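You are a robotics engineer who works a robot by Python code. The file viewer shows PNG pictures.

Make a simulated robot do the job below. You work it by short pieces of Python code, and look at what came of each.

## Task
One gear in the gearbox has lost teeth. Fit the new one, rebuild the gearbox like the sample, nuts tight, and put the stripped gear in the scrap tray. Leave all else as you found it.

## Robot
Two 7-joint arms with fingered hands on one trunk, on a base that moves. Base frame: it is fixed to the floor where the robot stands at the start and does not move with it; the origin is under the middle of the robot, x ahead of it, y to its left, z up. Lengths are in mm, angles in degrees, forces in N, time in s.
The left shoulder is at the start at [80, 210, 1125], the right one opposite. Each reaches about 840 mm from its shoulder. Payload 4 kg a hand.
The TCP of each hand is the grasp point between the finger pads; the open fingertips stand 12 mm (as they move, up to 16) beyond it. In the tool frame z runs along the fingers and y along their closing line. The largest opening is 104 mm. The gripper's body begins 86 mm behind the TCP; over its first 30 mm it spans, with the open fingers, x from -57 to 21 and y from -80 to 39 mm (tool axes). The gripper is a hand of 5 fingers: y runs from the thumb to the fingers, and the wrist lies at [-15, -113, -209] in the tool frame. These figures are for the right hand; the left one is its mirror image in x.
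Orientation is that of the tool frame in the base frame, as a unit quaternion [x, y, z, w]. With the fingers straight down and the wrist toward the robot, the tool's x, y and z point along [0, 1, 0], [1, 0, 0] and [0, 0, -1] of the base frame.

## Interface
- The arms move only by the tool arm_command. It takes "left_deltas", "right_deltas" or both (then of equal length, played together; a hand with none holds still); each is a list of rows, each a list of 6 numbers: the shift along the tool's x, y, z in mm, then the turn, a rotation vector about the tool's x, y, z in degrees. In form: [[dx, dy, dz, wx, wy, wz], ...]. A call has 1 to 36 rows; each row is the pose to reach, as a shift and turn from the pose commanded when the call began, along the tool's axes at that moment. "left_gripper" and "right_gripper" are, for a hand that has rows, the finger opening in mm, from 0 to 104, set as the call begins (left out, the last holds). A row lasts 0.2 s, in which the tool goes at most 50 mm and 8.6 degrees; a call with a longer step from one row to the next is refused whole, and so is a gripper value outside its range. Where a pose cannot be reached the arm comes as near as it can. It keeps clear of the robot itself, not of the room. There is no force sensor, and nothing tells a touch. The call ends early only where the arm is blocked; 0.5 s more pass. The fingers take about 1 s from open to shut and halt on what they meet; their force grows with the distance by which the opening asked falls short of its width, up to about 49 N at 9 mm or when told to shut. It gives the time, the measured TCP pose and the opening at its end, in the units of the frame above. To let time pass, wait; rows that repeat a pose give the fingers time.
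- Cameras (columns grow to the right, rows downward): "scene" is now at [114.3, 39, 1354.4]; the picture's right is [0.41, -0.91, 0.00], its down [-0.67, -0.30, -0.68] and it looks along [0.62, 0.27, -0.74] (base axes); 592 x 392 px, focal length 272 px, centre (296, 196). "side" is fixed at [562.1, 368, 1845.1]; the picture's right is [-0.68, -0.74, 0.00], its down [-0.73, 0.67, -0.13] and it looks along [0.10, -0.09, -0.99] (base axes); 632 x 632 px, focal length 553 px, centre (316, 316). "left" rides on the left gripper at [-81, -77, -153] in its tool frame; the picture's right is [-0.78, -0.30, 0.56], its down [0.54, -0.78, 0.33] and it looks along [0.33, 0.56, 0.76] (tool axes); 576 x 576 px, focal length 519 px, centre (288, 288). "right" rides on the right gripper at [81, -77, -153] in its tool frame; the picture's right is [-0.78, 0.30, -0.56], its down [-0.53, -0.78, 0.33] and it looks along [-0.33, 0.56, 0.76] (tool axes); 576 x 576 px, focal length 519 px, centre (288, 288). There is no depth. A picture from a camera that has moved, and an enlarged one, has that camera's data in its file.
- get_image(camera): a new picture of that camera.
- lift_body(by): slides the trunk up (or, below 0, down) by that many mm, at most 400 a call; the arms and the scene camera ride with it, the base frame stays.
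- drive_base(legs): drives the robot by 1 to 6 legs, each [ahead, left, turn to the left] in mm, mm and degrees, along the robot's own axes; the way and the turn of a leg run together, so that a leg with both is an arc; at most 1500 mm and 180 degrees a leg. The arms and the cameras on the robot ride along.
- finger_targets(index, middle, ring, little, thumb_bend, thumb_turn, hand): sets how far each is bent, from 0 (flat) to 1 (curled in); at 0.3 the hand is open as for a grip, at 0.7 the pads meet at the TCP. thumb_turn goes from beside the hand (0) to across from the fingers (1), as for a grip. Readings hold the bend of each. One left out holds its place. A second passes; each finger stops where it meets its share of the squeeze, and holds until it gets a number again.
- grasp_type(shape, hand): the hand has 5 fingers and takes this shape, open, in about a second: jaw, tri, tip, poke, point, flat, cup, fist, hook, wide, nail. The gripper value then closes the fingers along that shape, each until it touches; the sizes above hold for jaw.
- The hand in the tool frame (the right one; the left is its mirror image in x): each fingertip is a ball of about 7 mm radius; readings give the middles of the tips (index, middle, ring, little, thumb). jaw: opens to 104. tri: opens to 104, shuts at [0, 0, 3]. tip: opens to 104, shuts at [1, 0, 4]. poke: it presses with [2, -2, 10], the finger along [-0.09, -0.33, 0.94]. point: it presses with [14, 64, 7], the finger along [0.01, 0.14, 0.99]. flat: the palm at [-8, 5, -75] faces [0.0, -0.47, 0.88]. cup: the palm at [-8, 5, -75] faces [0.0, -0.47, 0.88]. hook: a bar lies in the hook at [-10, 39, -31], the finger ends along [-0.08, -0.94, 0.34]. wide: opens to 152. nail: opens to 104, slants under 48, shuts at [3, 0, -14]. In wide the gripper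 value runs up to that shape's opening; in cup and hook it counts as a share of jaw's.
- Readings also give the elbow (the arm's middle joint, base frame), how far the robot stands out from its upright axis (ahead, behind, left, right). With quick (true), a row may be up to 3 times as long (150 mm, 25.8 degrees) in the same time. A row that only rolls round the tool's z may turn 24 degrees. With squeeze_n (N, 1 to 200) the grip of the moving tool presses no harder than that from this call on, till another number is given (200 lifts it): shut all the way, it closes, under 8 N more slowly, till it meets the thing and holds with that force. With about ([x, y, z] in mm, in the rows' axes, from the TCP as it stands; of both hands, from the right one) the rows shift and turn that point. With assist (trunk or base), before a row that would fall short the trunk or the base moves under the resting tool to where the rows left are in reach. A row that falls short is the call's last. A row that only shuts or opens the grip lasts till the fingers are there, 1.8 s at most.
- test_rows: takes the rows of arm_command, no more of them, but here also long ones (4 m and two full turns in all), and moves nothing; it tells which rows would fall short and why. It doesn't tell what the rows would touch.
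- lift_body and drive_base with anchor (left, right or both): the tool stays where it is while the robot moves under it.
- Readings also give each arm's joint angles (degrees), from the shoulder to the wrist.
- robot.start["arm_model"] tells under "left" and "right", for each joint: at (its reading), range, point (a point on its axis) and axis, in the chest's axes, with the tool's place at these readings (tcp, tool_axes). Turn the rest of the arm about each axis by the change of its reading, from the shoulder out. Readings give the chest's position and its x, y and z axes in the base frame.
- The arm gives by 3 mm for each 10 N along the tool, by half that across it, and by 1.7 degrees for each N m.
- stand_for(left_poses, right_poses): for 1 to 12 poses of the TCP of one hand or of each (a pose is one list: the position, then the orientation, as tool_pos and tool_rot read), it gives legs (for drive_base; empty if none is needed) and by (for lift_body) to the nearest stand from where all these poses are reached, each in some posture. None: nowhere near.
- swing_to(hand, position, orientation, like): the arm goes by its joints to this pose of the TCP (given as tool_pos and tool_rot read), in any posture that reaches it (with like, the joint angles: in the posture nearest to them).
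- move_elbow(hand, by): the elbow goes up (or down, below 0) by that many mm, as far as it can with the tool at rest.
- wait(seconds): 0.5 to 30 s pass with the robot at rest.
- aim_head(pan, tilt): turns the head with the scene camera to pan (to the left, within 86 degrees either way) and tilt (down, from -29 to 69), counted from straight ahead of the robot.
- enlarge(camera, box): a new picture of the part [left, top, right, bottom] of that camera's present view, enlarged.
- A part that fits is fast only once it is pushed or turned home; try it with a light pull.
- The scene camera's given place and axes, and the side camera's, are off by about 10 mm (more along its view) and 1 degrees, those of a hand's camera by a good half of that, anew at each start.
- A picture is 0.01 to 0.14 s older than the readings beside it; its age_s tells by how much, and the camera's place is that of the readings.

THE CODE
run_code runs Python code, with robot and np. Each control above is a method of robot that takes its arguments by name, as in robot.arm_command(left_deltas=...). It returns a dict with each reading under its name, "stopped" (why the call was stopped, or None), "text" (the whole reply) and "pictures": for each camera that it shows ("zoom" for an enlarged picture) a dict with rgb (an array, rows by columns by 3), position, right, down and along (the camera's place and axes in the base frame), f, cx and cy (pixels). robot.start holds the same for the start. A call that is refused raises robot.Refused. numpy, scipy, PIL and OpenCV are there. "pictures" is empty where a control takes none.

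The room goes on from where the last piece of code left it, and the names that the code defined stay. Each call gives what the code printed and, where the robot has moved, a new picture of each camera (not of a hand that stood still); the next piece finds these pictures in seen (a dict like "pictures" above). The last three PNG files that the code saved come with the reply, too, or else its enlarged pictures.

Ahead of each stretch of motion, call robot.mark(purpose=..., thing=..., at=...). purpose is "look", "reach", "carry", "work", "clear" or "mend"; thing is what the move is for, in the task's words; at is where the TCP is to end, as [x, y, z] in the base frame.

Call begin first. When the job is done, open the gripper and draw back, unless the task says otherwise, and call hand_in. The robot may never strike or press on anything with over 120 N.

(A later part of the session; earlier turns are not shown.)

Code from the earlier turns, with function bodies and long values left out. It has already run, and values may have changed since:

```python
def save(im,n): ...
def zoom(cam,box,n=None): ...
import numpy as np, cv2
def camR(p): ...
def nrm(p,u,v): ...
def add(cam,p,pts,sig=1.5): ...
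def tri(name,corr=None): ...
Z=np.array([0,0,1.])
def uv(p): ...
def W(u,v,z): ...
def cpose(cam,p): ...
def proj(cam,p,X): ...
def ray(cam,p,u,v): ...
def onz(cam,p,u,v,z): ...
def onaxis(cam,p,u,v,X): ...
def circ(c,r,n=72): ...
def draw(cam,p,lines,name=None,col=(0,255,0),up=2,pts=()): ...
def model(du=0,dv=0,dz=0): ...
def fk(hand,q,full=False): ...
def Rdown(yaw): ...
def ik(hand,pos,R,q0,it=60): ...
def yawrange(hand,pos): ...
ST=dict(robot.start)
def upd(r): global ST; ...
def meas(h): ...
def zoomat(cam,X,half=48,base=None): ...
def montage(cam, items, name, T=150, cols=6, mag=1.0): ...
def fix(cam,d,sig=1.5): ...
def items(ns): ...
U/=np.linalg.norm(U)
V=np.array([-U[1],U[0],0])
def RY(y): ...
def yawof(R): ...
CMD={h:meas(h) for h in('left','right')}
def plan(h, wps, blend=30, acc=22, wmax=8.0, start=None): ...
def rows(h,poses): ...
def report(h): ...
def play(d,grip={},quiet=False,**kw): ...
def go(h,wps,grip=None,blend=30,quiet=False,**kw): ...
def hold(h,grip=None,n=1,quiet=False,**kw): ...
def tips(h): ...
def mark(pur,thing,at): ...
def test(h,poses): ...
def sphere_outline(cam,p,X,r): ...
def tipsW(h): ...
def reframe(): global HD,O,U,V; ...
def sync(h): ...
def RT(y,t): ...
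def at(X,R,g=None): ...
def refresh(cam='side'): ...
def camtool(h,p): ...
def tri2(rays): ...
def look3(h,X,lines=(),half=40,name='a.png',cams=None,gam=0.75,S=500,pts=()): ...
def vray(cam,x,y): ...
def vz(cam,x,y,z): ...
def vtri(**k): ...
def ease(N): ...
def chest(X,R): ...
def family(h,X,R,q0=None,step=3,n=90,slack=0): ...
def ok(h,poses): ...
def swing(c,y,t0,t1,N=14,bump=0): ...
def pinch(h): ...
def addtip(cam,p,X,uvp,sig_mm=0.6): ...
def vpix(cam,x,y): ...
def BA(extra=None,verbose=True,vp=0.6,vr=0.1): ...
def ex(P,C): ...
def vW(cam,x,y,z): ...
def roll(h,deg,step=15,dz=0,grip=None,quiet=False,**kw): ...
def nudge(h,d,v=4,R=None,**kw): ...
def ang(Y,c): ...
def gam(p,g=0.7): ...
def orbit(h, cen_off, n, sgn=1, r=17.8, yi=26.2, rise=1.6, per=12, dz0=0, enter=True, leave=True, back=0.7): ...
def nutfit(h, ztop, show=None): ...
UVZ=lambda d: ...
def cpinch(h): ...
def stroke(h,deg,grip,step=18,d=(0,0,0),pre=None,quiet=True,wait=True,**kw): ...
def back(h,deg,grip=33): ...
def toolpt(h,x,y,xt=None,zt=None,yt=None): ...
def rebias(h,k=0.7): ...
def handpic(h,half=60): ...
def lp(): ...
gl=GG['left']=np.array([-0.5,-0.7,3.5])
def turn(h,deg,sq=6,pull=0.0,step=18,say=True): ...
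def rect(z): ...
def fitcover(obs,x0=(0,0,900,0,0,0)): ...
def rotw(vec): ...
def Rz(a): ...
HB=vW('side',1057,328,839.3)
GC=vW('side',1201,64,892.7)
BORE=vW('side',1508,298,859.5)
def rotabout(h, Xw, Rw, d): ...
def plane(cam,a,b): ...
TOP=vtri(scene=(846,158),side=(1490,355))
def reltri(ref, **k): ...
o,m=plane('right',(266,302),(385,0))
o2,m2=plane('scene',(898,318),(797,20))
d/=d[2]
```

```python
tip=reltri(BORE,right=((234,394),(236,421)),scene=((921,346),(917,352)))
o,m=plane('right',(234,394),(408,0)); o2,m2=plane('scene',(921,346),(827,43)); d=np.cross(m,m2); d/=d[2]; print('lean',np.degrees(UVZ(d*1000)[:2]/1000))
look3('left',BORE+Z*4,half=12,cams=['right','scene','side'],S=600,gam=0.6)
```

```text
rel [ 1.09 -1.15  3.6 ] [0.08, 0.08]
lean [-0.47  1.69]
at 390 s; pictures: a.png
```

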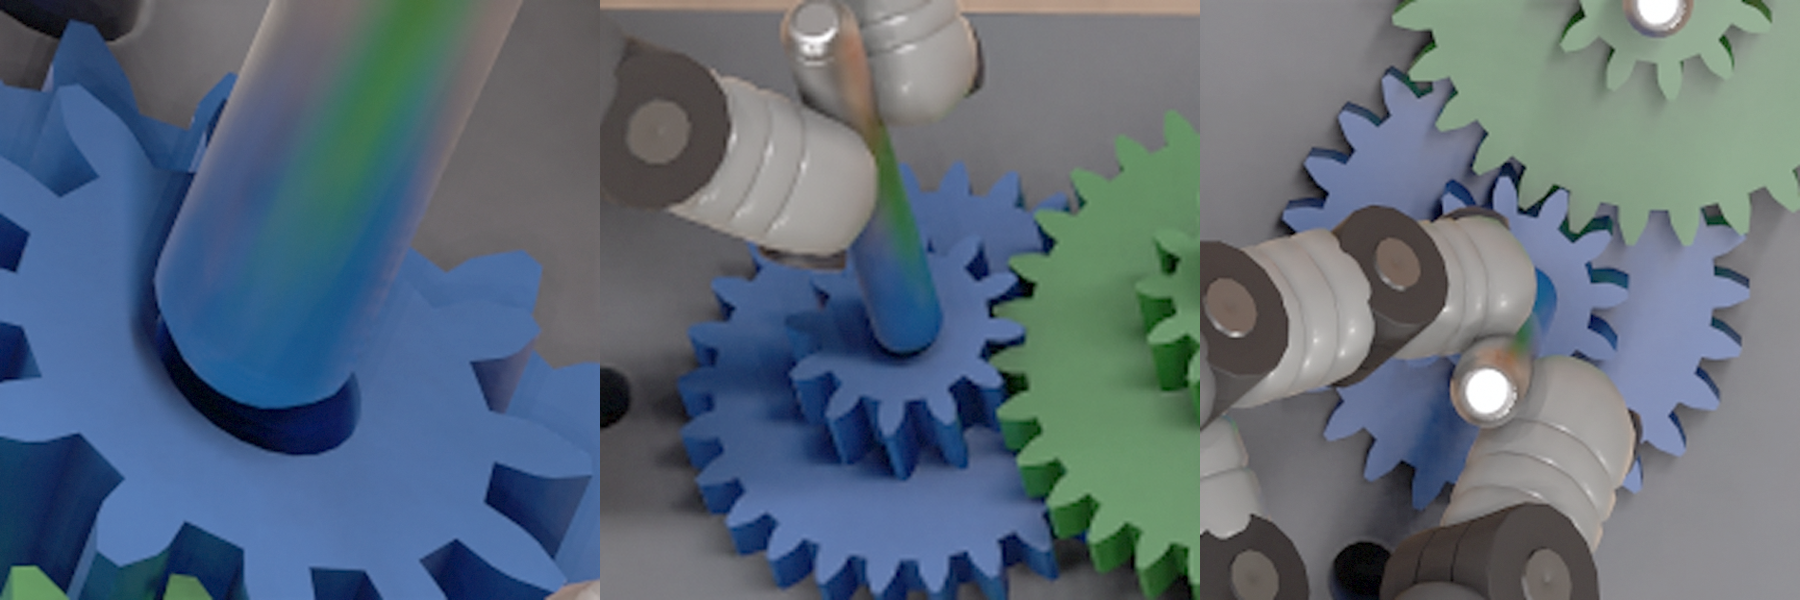

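```python
tipw=tip.copy()
p,R=rotabout('left',tipw,rotw([1.0,0.3,0]),-U*1.1+V*1.0-Z*1.2)
play({'left':[(p,R)]})
print(uv(pinch('left')),tips('left'))
look3('left',BORE+Z*4,half=12,cams=['right','scene','side'],S=600,gam=0.6)
```

```text
left t 390.7 uvz [ 38.24   5.22 906.5 ] yaw -29.9 err [-0.32  1.23 -2.26] [ 0.02 -0.13  0.06] w 1.4
[ 40.33   3.24 904.34] [[ -0.4   6.2   3.3]
 [  8.6  -3.4 -56.8]
 [ -0.7 -11.2   3.5]]
at 391 s; pictures: scene, side, a.png
```

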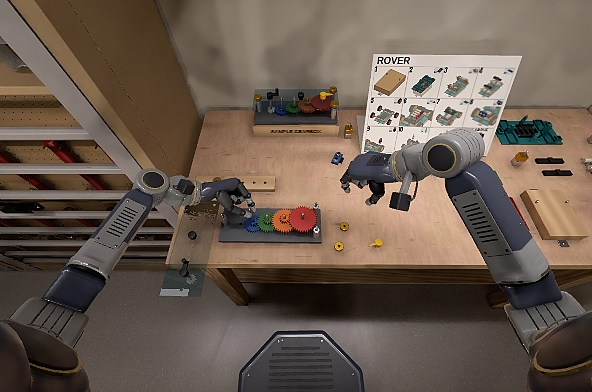

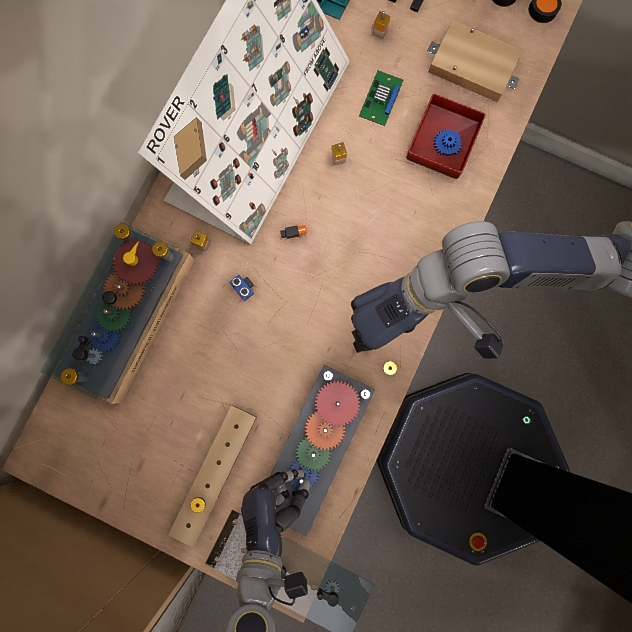

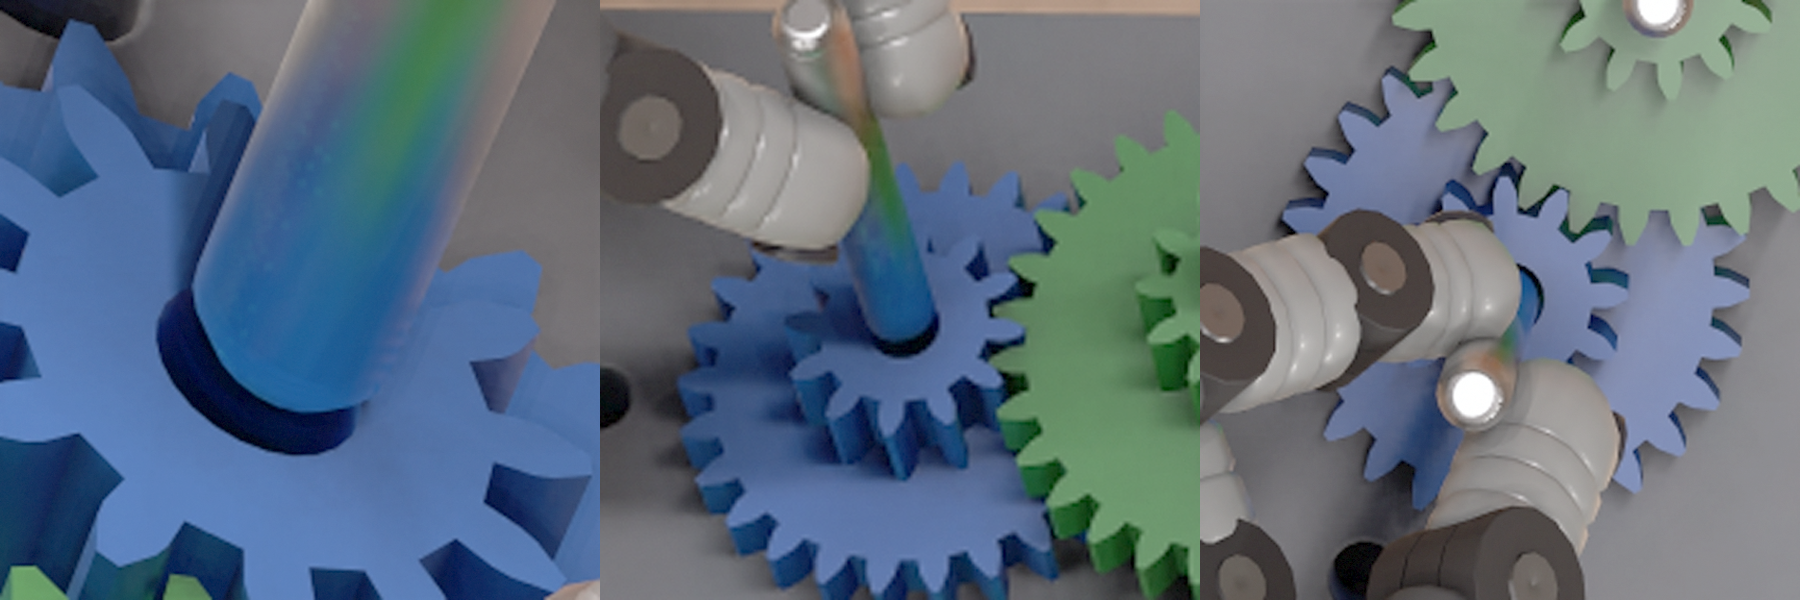

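```python
tip=reltri(BORE,right=((297,322),(258,368)),scene=((900,309),(903,323)))
o,m=plane('right',(297,322),(436,0)); o2,m2=plane('scene',(900,309),(803,15)); d=np.cross(m,m2); d/=d[2]; print('lean',np.degrees(UVZ(d*1000)[:2]/1000))
TOP=vtri(scene=(803,15),side=(1470,397))
```

```text
rel [-0.    0.56  2.9 ] [0.24, 0.24]
lean [-0.85  1.33]
tri [ 39.41   1.9  927.34] [0.17, 0.17]
at 391 s; pictures: none, as the robot has not moved
```

```python
mark('work','shaft of the new gear',CMD['left'][0]-Z*30)
p0,R0=CMD['left']
play({'left':[(p0-V*0.3-Z*2.5,R0),(p0-V*0.4-Z*5,R0)]})
print(uv(pinch('left')),tips('left'))
look3('left',BORE+Z*4,half=12,cams=['right','scene','side'],S=600,gam=0.6)
```

```text
left t 391.4 uvz [ 37.8   4.1 903.7] yaw -29.9 err [-0.76  0.51 -0.06] [ 0.02 -0.13  0.06] w 1.4
[ 39.9    2.12 901.54] [[ -0.4   6.2   3.3]
 [  8.6  -3.4 -56.8]
 [ -0.7 -11.2   3.5]]
at 391 s; pictures: scene, left, side, a.png
```

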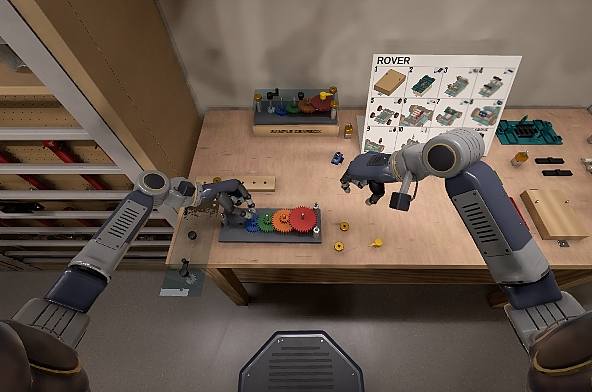

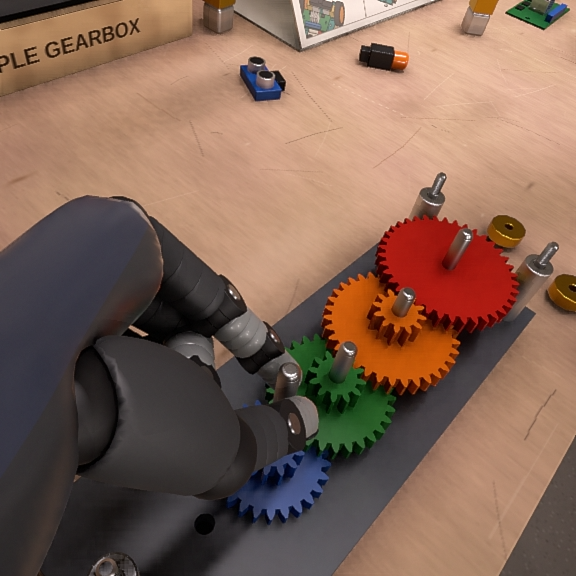

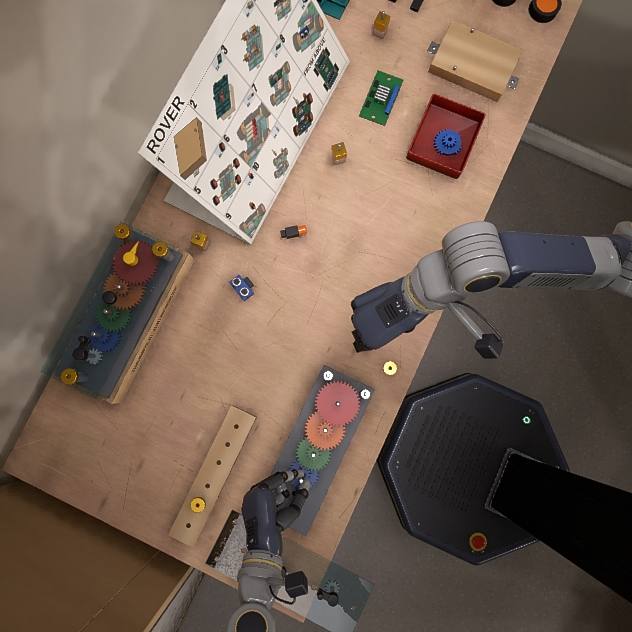

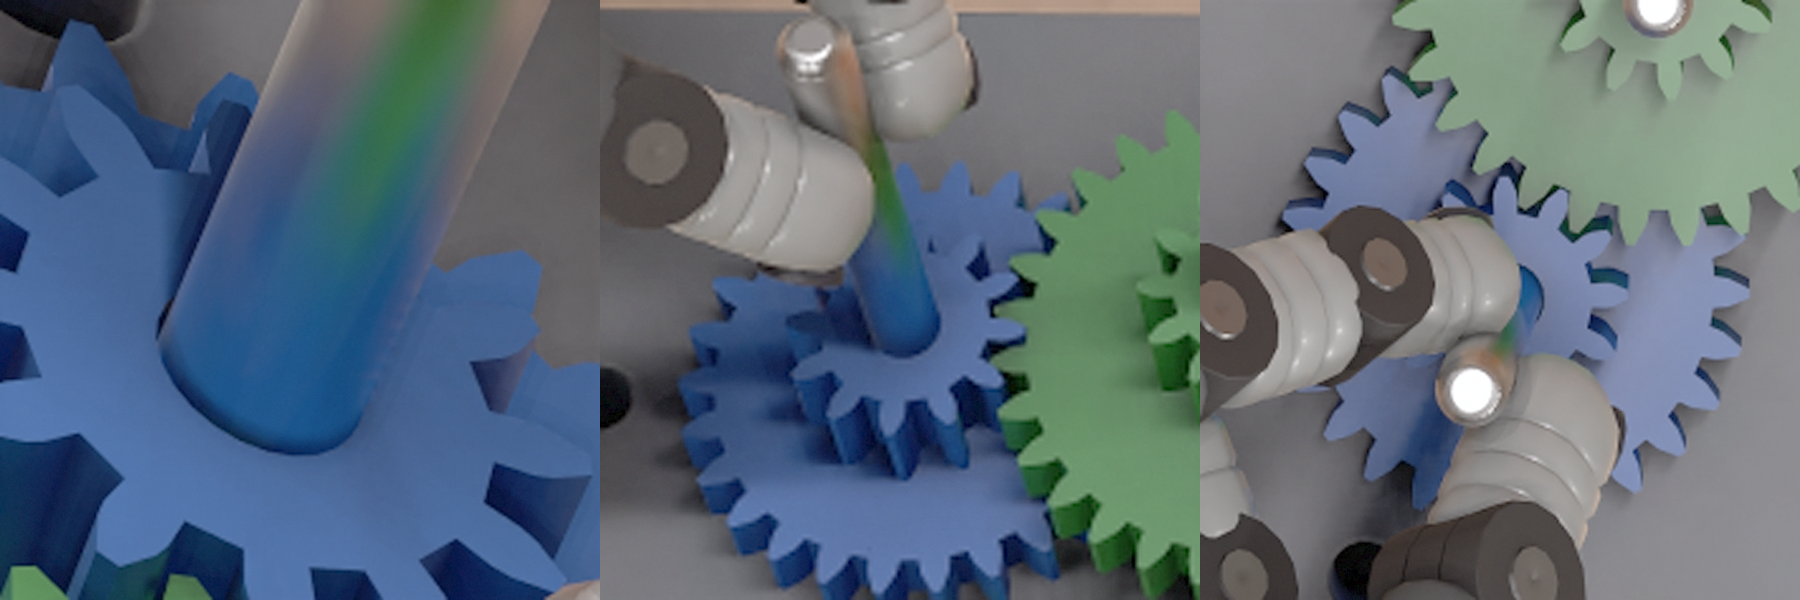

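```python
p0,R0=CMD['left']
play({'left':[(p0-V*0.5-Z*3.5,R0),(p0-V*1.0-Z*7.5,R0),(p0-V*1.2-Z*11.5,R0),(p0-V*1.2-Z*14.5,R0)]})
print(uv(pinch('left')),tips('left'))
look3('left',BORE+Z*20,half=30,cams=['right','scene','side'],S=600,gam=0.6,lines=[np.array([HB,HB+Z*70])])
look3('left',W(-38.9,0.6,898),half=50,cams=['left','scene'],S=500,gam=0.6,name='b.png',pts=[W(-38.9,0.6,898)])
look3('left',BORE+Z*20,half=30,cams=['right','scene','side'],S=600,gam=0.6,lines=[np.array([HB,HB+Z*70])])
```

```text
left t 392.5 uvz [ 39.11   1.12 890.5 ] yaw -29.9 err [ 0.55 -1.26  1.24] [ 0.02 -0.13  0.06] w 1.4
[ 41.2   -0.86 888.34] [[ -0.4   6.2   3.3]
 [  8.6  -3.4 -56.8]
 [ -0.7 -11.2   3.5]]
at 393 s; pictures: scene, left, side, b.png, a.png
```

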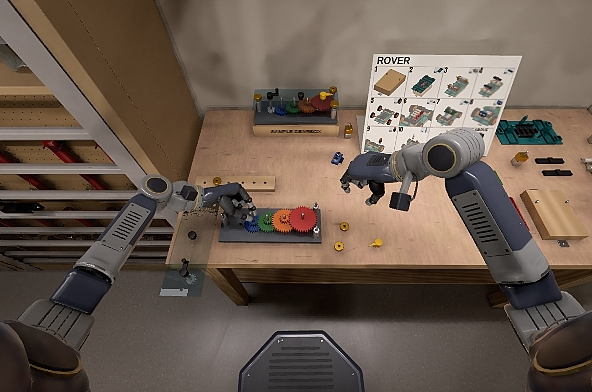

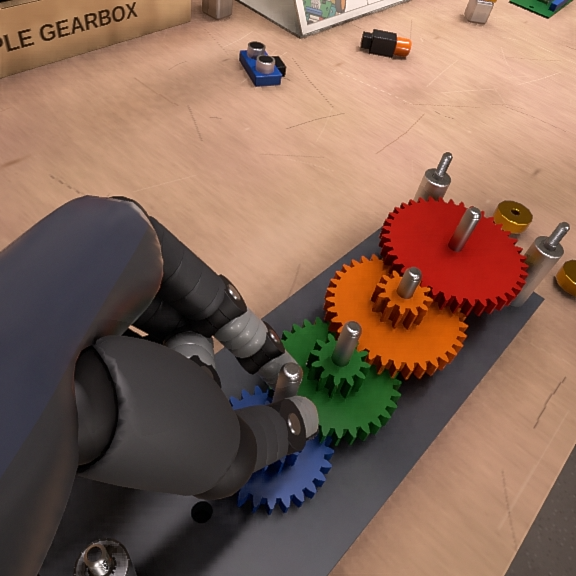

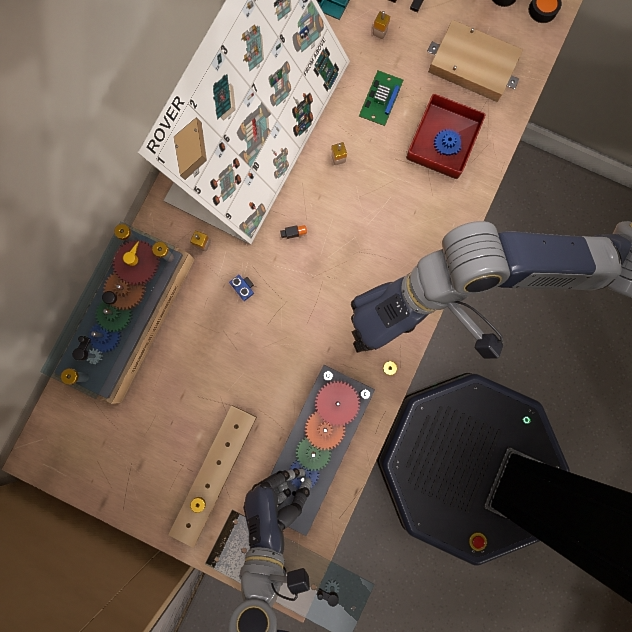

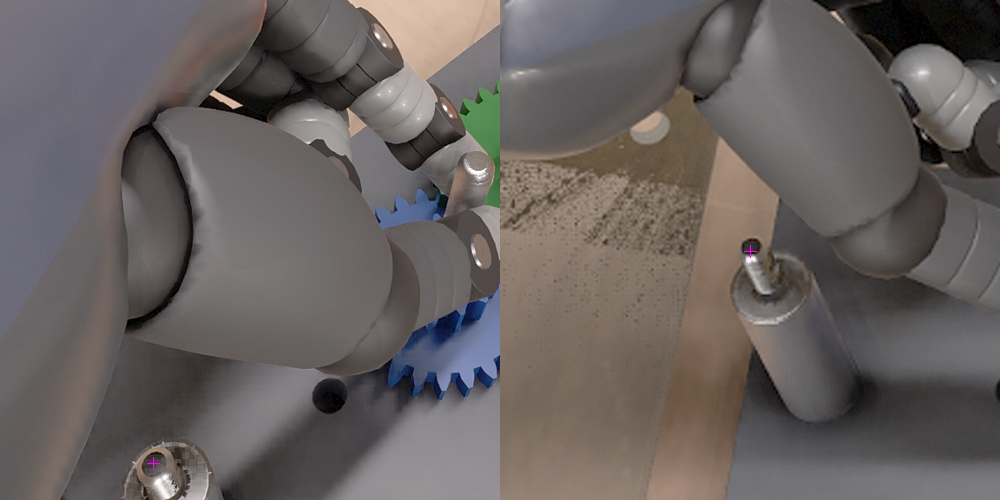

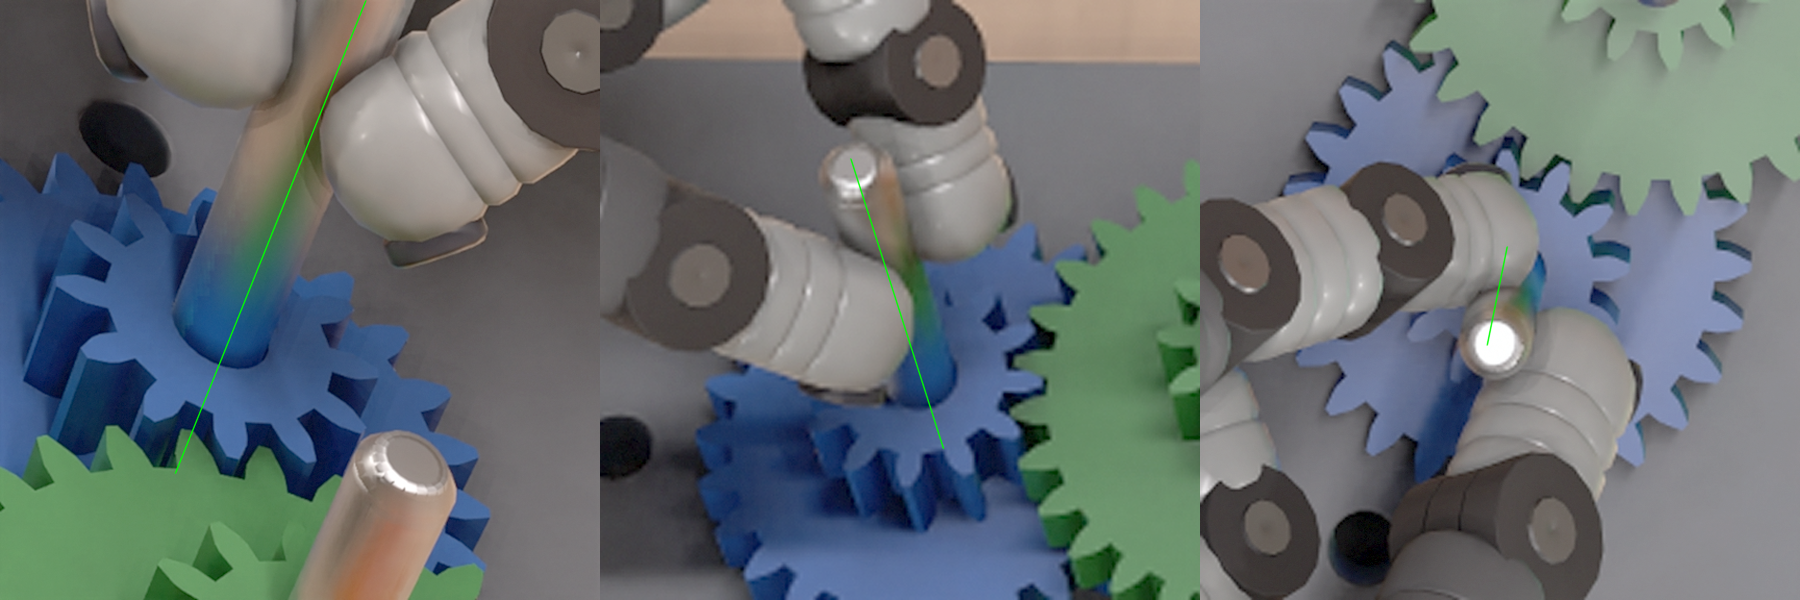

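```python
TOP=vtri(scene=(853,164),side=(1494,344))
p0,R0=CMD['left']; dd=-U*0.4+V*0.5
play({'left':[(p0+dd-Z*2.5,R0),(p0+dd-Z*5,R0),(p0+dd-Z*7.5,R0)]})
print(uv(pinch('left')),tips('left'))
look3('left',BORE+Z*20,half=30,cams=['right','scene','side'],S=600,gam=0.6,lines=[np.array([HB,HB+Z*62])])
```

```text
tri [ 39.87  -0.11 909.25] [0.07, 0.07]
left t 393.4 uvz [ 39.03   3.41 881.3 ] yaw -29.8 err [ 0.87  0.52 -0.46] [-0.04 -0.1   0.21] w 1.3
[ 41.13   1.43 879.14] [[ -0.4   6.2   3.3]
 [  8.6  -3.4 -56.8]
 [ -0.7 -11.2   3.5]]
at 393 s; pictures: scene, left, side, a.png
```

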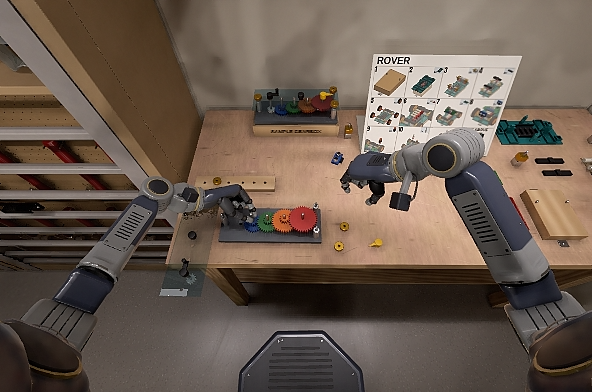

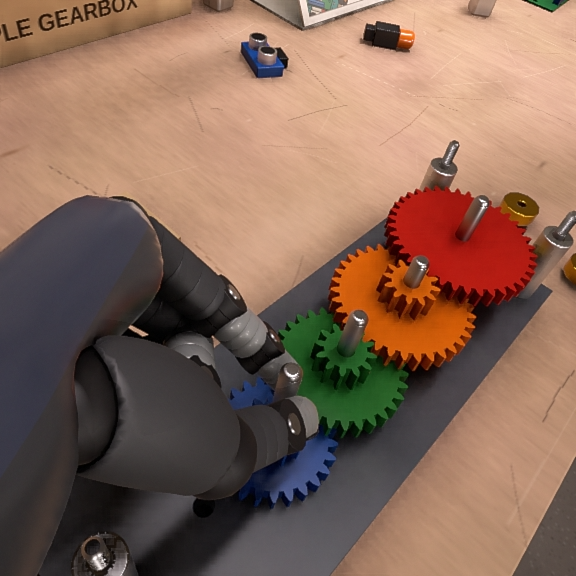

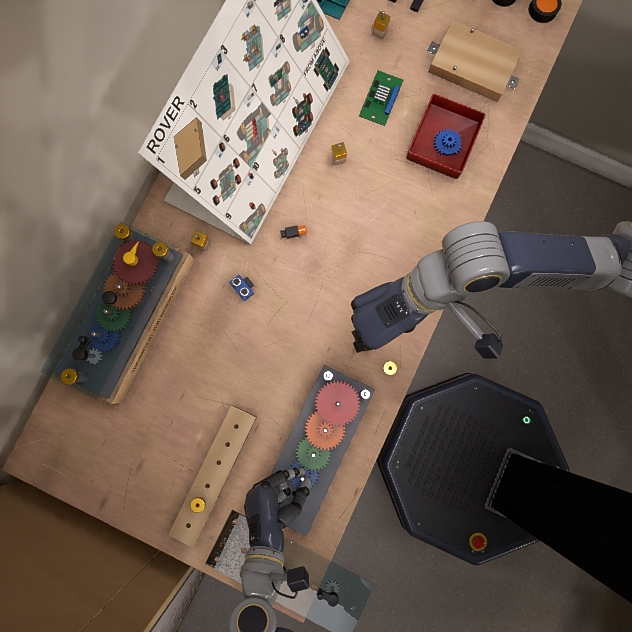

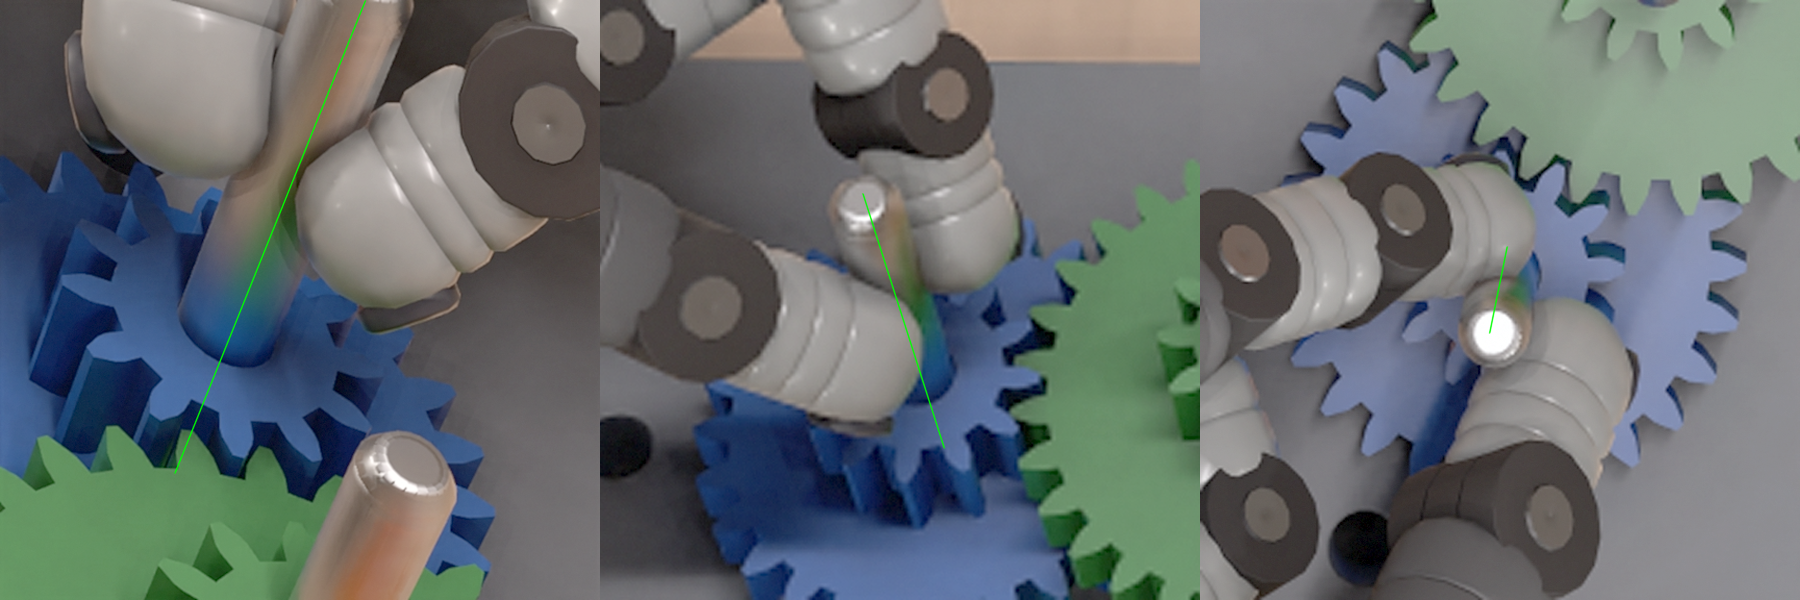

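```python
TOP=vtri(scene=(861,198),side=(1494,332))
p0,R0=CMD['left']; dz=TOP[2]-892.7+0.8; print(dz)
play({'left':[(p0-Z*dz*k,R0) for k in (0.35,0.7,1.0)]})
print(uv(pinch('left')),tips('left'))
look3('left',BORE+Z*20+U*15,half=40,cams=['right','scene','side'],S=600,gam=0.6,lines=[np.array([HB,HB+Z*53.4])],pts=[GC])
```

```text
tri [ 39.55   0.1  901.04] [0.24, 0.24]
9.135169962704186
left t 394.4 uvz [ 38.01   3.27 874.2 ] yaw -30.0 err [-0.15  0.38  1.57] [ 0.07 -0.27  0.02] w 1.2
[ 40.11   1.29 872.04] [[ -0.5   8.    4.7]
 [  8.6  -3.4 -56.8]
 [ -0.5  -8.2   2.9]]
at 394 s; pictures: scene, left, side, a.png
```

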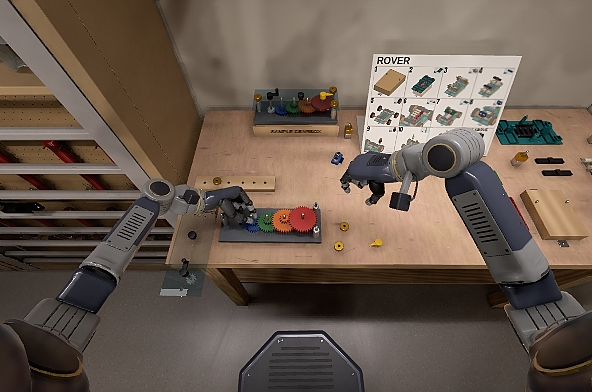

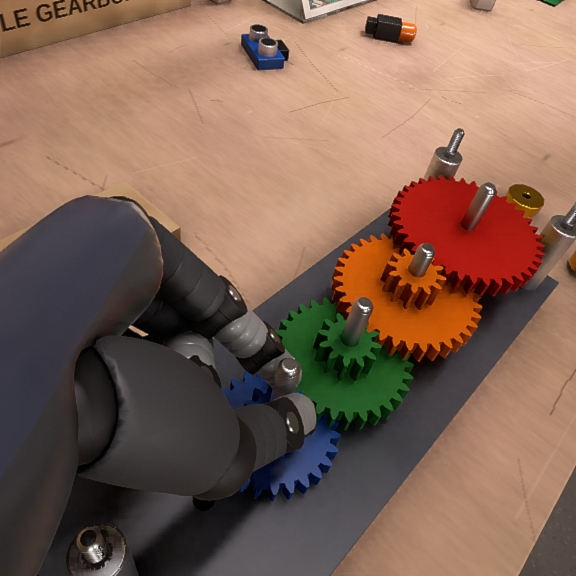

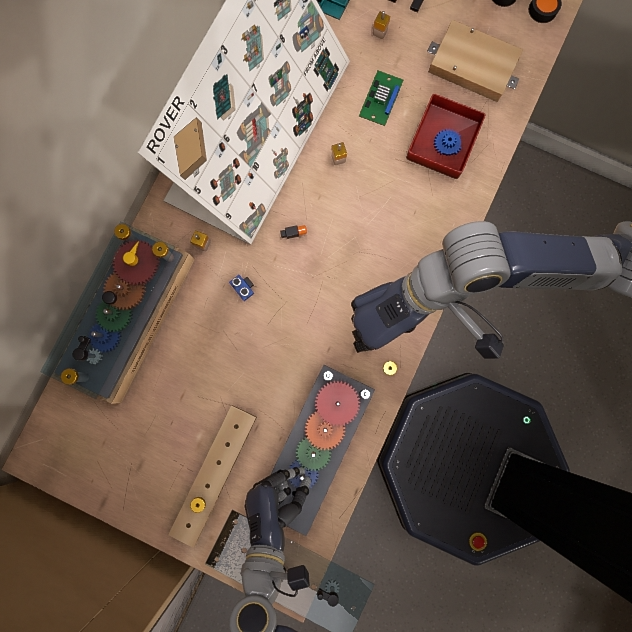

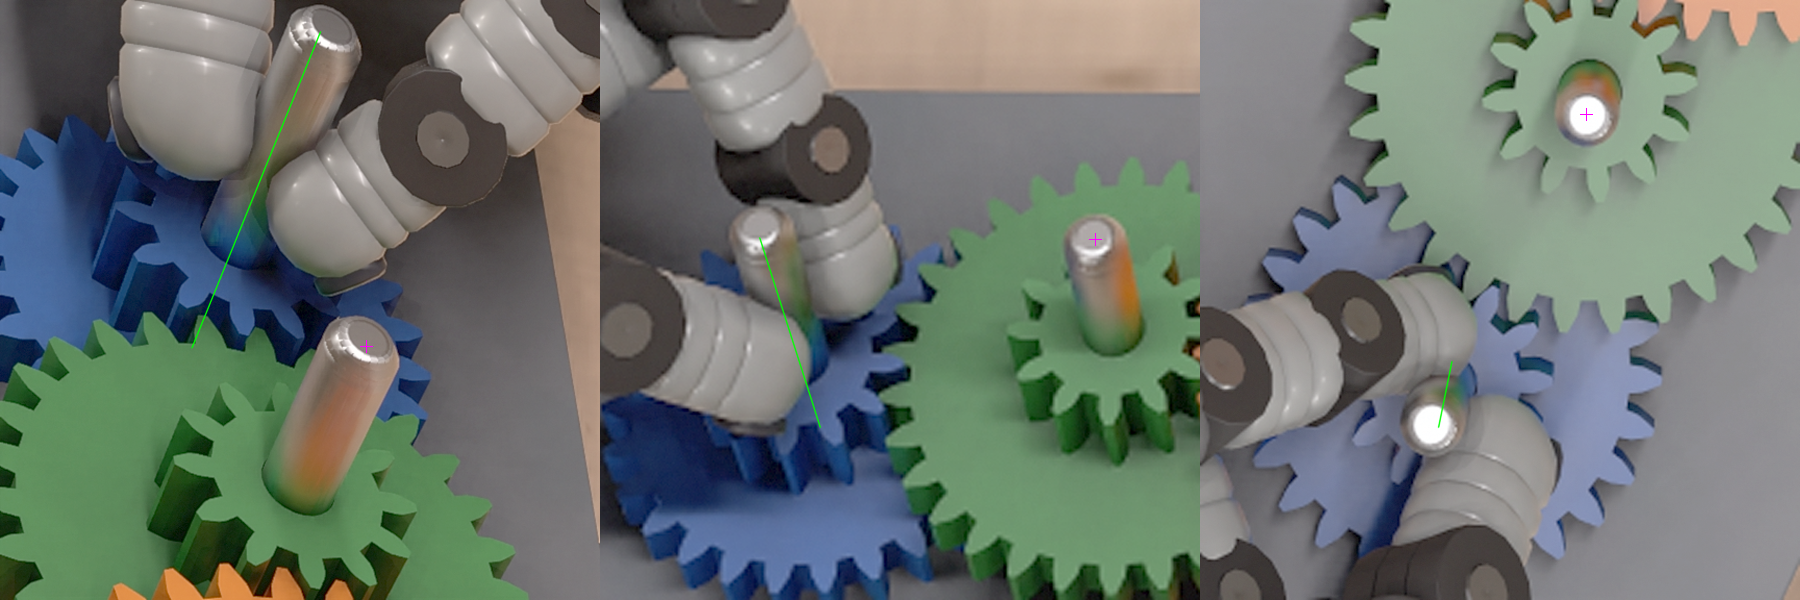

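```python
a=vtri(right=(329,24),scene=(762,225),side=(1430,425)); b=vtri(right=(365,339),scene=(1094,235),side=(1586,115)); print(UVZ(a-b))
look3('left',W(-127,-60,835),half=120,cams=['scene','side'],S=800,gam=0.7)
import collections
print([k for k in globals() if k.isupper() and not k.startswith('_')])
```

```text
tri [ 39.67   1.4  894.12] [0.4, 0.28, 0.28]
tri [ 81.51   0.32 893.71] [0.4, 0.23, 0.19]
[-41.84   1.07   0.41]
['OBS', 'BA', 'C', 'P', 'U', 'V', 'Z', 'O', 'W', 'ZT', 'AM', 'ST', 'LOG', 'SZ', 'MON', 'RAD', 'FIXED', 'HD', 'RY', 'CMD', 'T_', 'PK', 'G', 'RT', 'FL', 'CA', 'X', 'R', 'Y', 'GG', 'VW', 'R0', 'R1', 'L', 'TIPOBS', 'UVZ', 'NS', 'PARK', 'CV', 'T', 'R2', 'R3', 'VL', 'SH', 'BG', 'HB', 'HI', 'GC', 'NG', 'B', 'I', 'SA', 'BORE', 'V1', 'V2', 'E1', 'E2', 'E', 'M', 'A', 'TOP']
at 394 s; pictures: a.png
```

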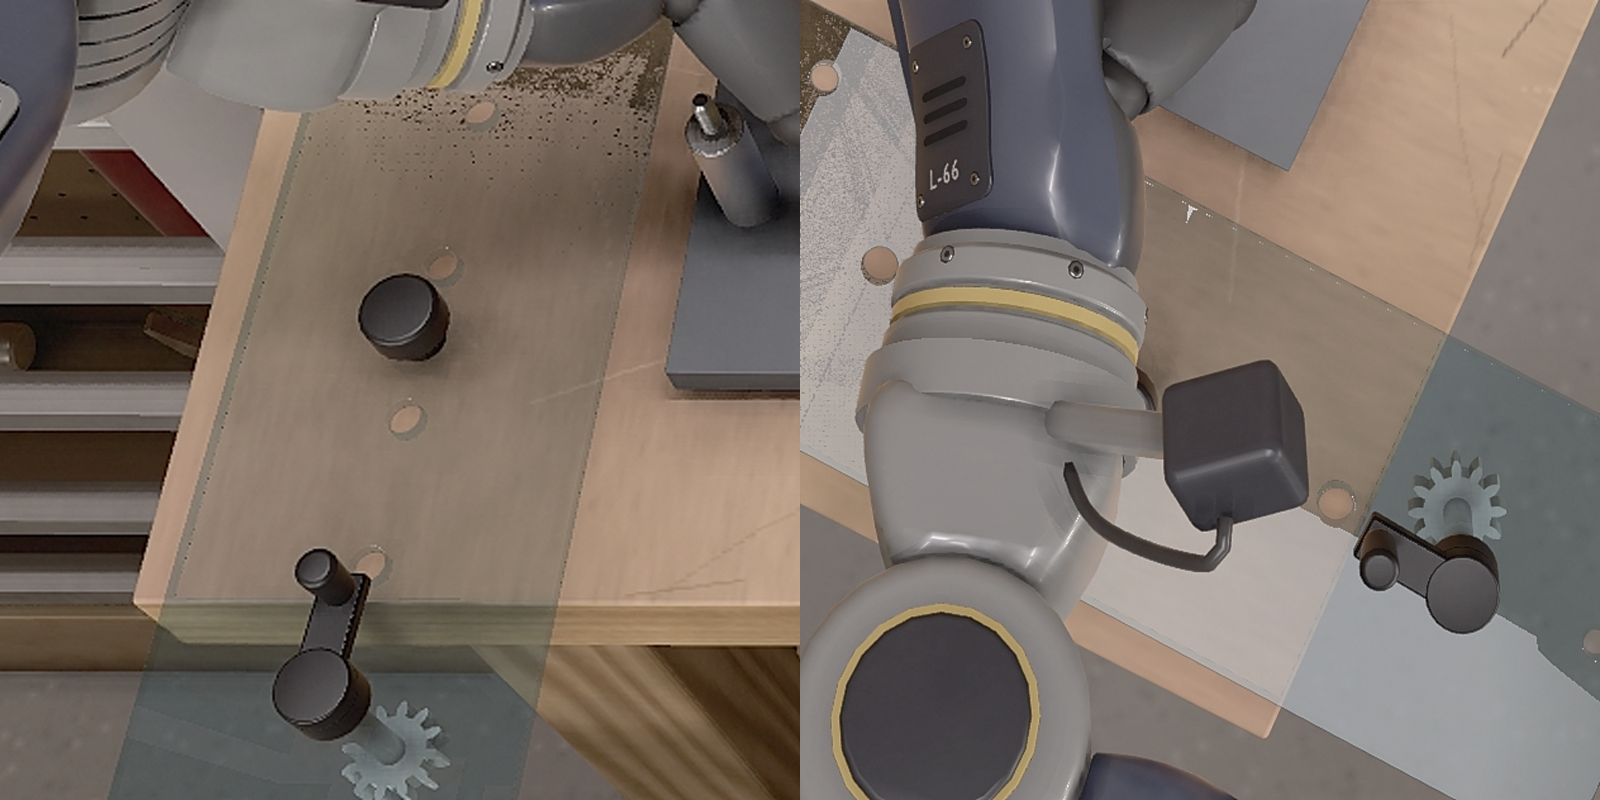

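```python
KN=vW('scene',399,309,846); print(uv(KN), vz('scene',314,688,842), vz('scene',482,113,823))
Rp=RY(0); tgt=at(KN*[1,1,0]+Z*862,Rp,gl)
p0,R0=CMD['left']
ps=plan('left',[(p0+Z*22-R0[:,2]*12,R0,12),(at(W(10,-4,945),RT(-24,-35),gl),RT(-24,-35),26),(at(KN*[1,1,0]+Z*935,Rp,gl),Rp,34),(tgt,Rp,18)],blend=[8,20,30])
for p,Rr in ps: print(uv(p+Rr@gl).round(0),uv(p+Rr@[15,-113,-209]).round(0))
t=ok('left',ps); print(len(ps),t)
# later carry, for reach only
R9=RY(-90); s0=(at(KN*[1,1,0]+Z*840,Rp,gl),Rp)
ps2=plan('left',[(at(KN*[1,1,0]+Z*1000,Rp,gl),Rp,50),(at(W(104.5,0.4,1000),R9,gl),R9,50),(at(W(104.5,0.4,900),R9,gl),R9,50)],start=s0)
print(len(ps+ps2),ok('left',ps[::2]+ps2))
```

```text
[-128.8   -36.04  846.  ] [-129.56 -139.38  842.  ] [-127.78   37.18  823.  ]
[ 38.   2. 881.] [-157.  -17. 1021.]
[ 35.   4. 892.] [-160.  -15. 1032.]
[ 31.   4. 904.] [-162.  -17. 1046.]
[ 21.   0. 924.] [-161.  -34. 1078.]
[  7.  -4. 941.] [-160.  -53. 1107.]
[-16. -10. 943.] [-161.  -74. 1125.]
[-42. -16. 941.] [-160.  -94. 1136.]
[-67. -22. 939.] [-157. -113. 1143.]
[-93. -28. 937.] [-152. -129. 1148.]
[-117.  -33.  933.] [-147. -142. 1146.]
[-126.  -35.  923.] [-145. -147. 1136.]
[-129.  -36.  909.] [-144. -148. 1122.]
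[-129.  -36.  892.] [-144. -148. 1105.]
[-129.  -36.  874.] [-144. -148. 1087.]
[-129.  -36.  862.] [-144. -148. 1074.]
15 every row is in reach
34 every row is in reach
at 394 s; pictures: scene, side
```

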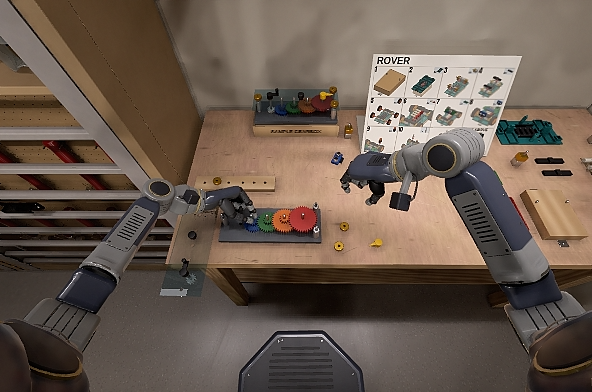

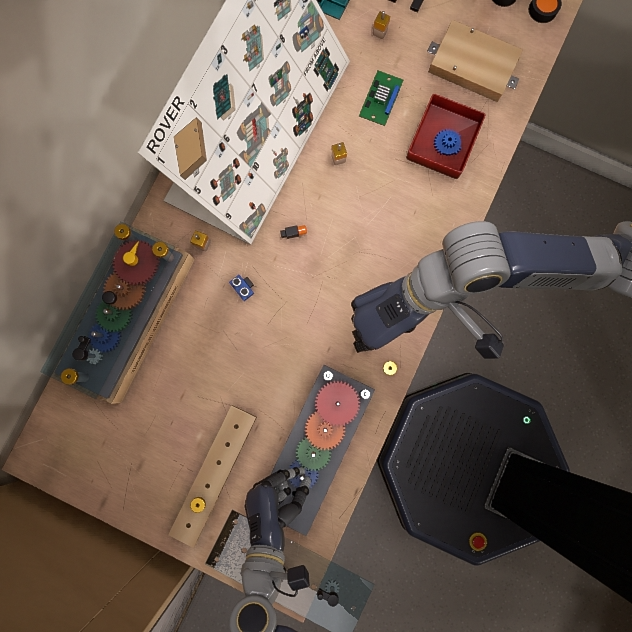

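```python
mark('clear','shaft of the new gear',ps[3][0])
hold('left',34)
mark('reach','cover',at(KN*[1,1,0]+Z*839,Rp,gl))
play({'left':ps})
print(uv(pinch('left')),ST['left_elbow'])
look3('left',W(60,0,880),half=45,cams=['right','scene','side'],S=500,gam=0.6,name='b.png',pts=[HB*[1,1,0]+Z*893.5,GC*[1,1,0]+Z*893.5])
look3('left',KN,half=36,cams=['left','scene'],S=600,gam=0.6,lines=[circ(pinch('left')*[1,1,0]+Z*846,10)])
```

```text
left t 396.1 uvz [ 38.01   3.27 872.5 ] yaw -30.0 err [-0.15  0.38 -0.13] [ 0.07 -0.27  0.02] w 36.8
left t 399.5 uvz [-130.36  -36.4   865.1 ] yaw 0.0 err [-1.06 -1.07 -0.4 ] [0.   0.   0.02] w 36.8
[-129.86  -37.1   861.6 ] [-30.2, 595.0, 1117.3]
at 400 s; pictures: scene, left, side, b.png, a.png
```

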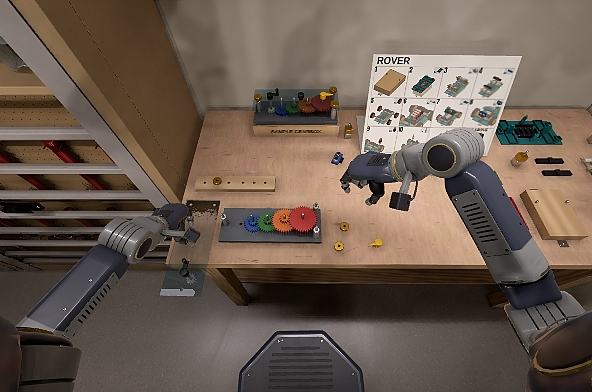

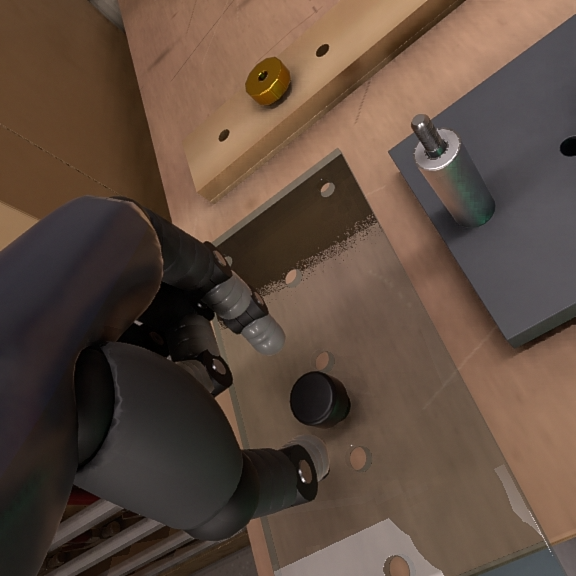

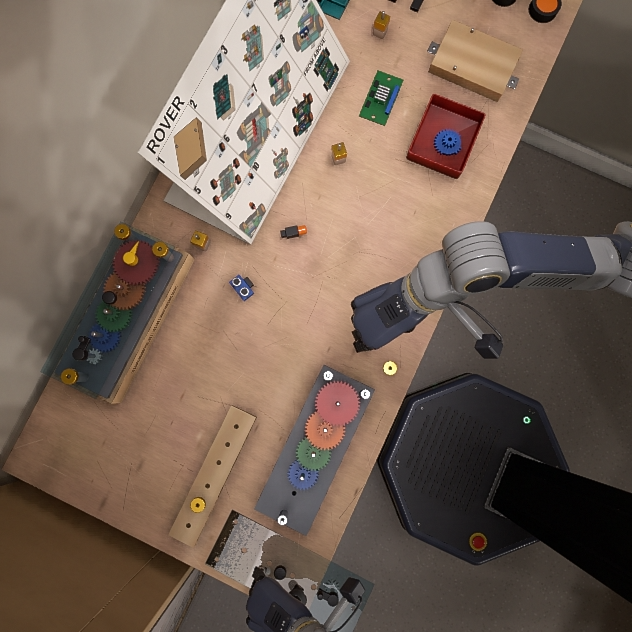

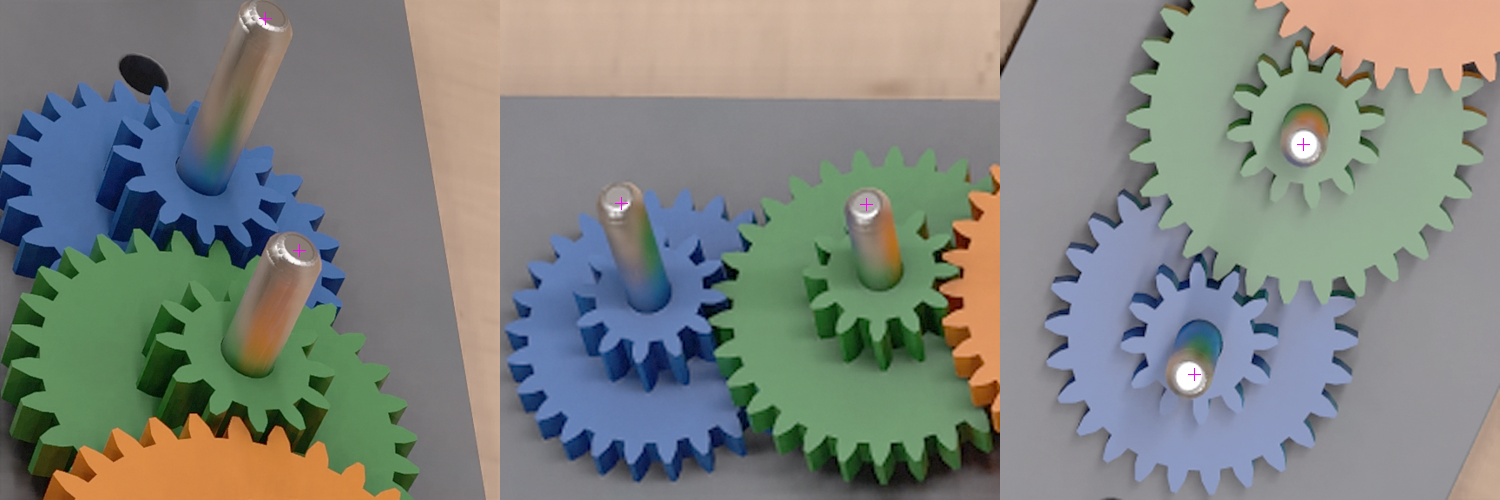

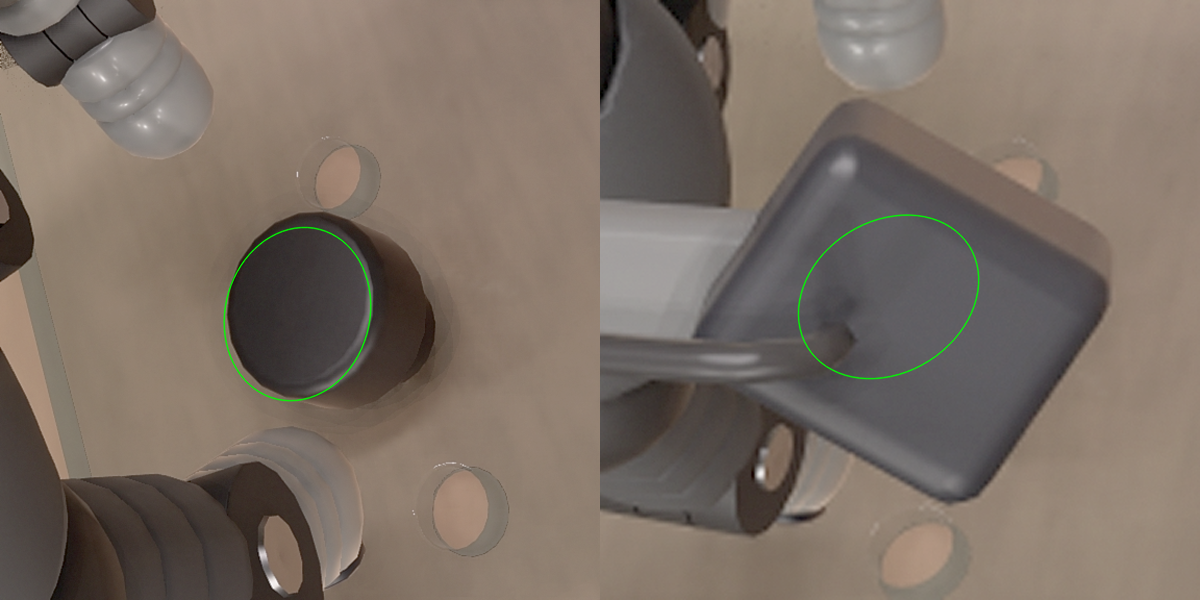

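```python
off=(vW('left',301,305,846)-pinch('left'))*[1,1,0]; print(UVZ(off))
nudge('left',off*0.8+Z*(840-pinch('left')[2]),v=8,grip=30)
print(uv(pinch('left')))
look3('left',KN,half=30,cams=['left','side'],S=600,gam=0.5,lines=[circ(pinch('left')*[1,1,0]+Z*846,10),circ(pinch('left')*[1,1,0]+Z*834,10.5)])
```

```text
[0.98 0.48 0.  ]
left t 400.6 uvz [-129.46  -36.32  845.  ] yaw -0.1 err [-0.95 -1.37  1.1 ] [-0.06  0.09 -0.14] w 29.4
[-128.97  -37.03  841.5 ]
at 401 s; pictures: scene, left, side, a.png
```

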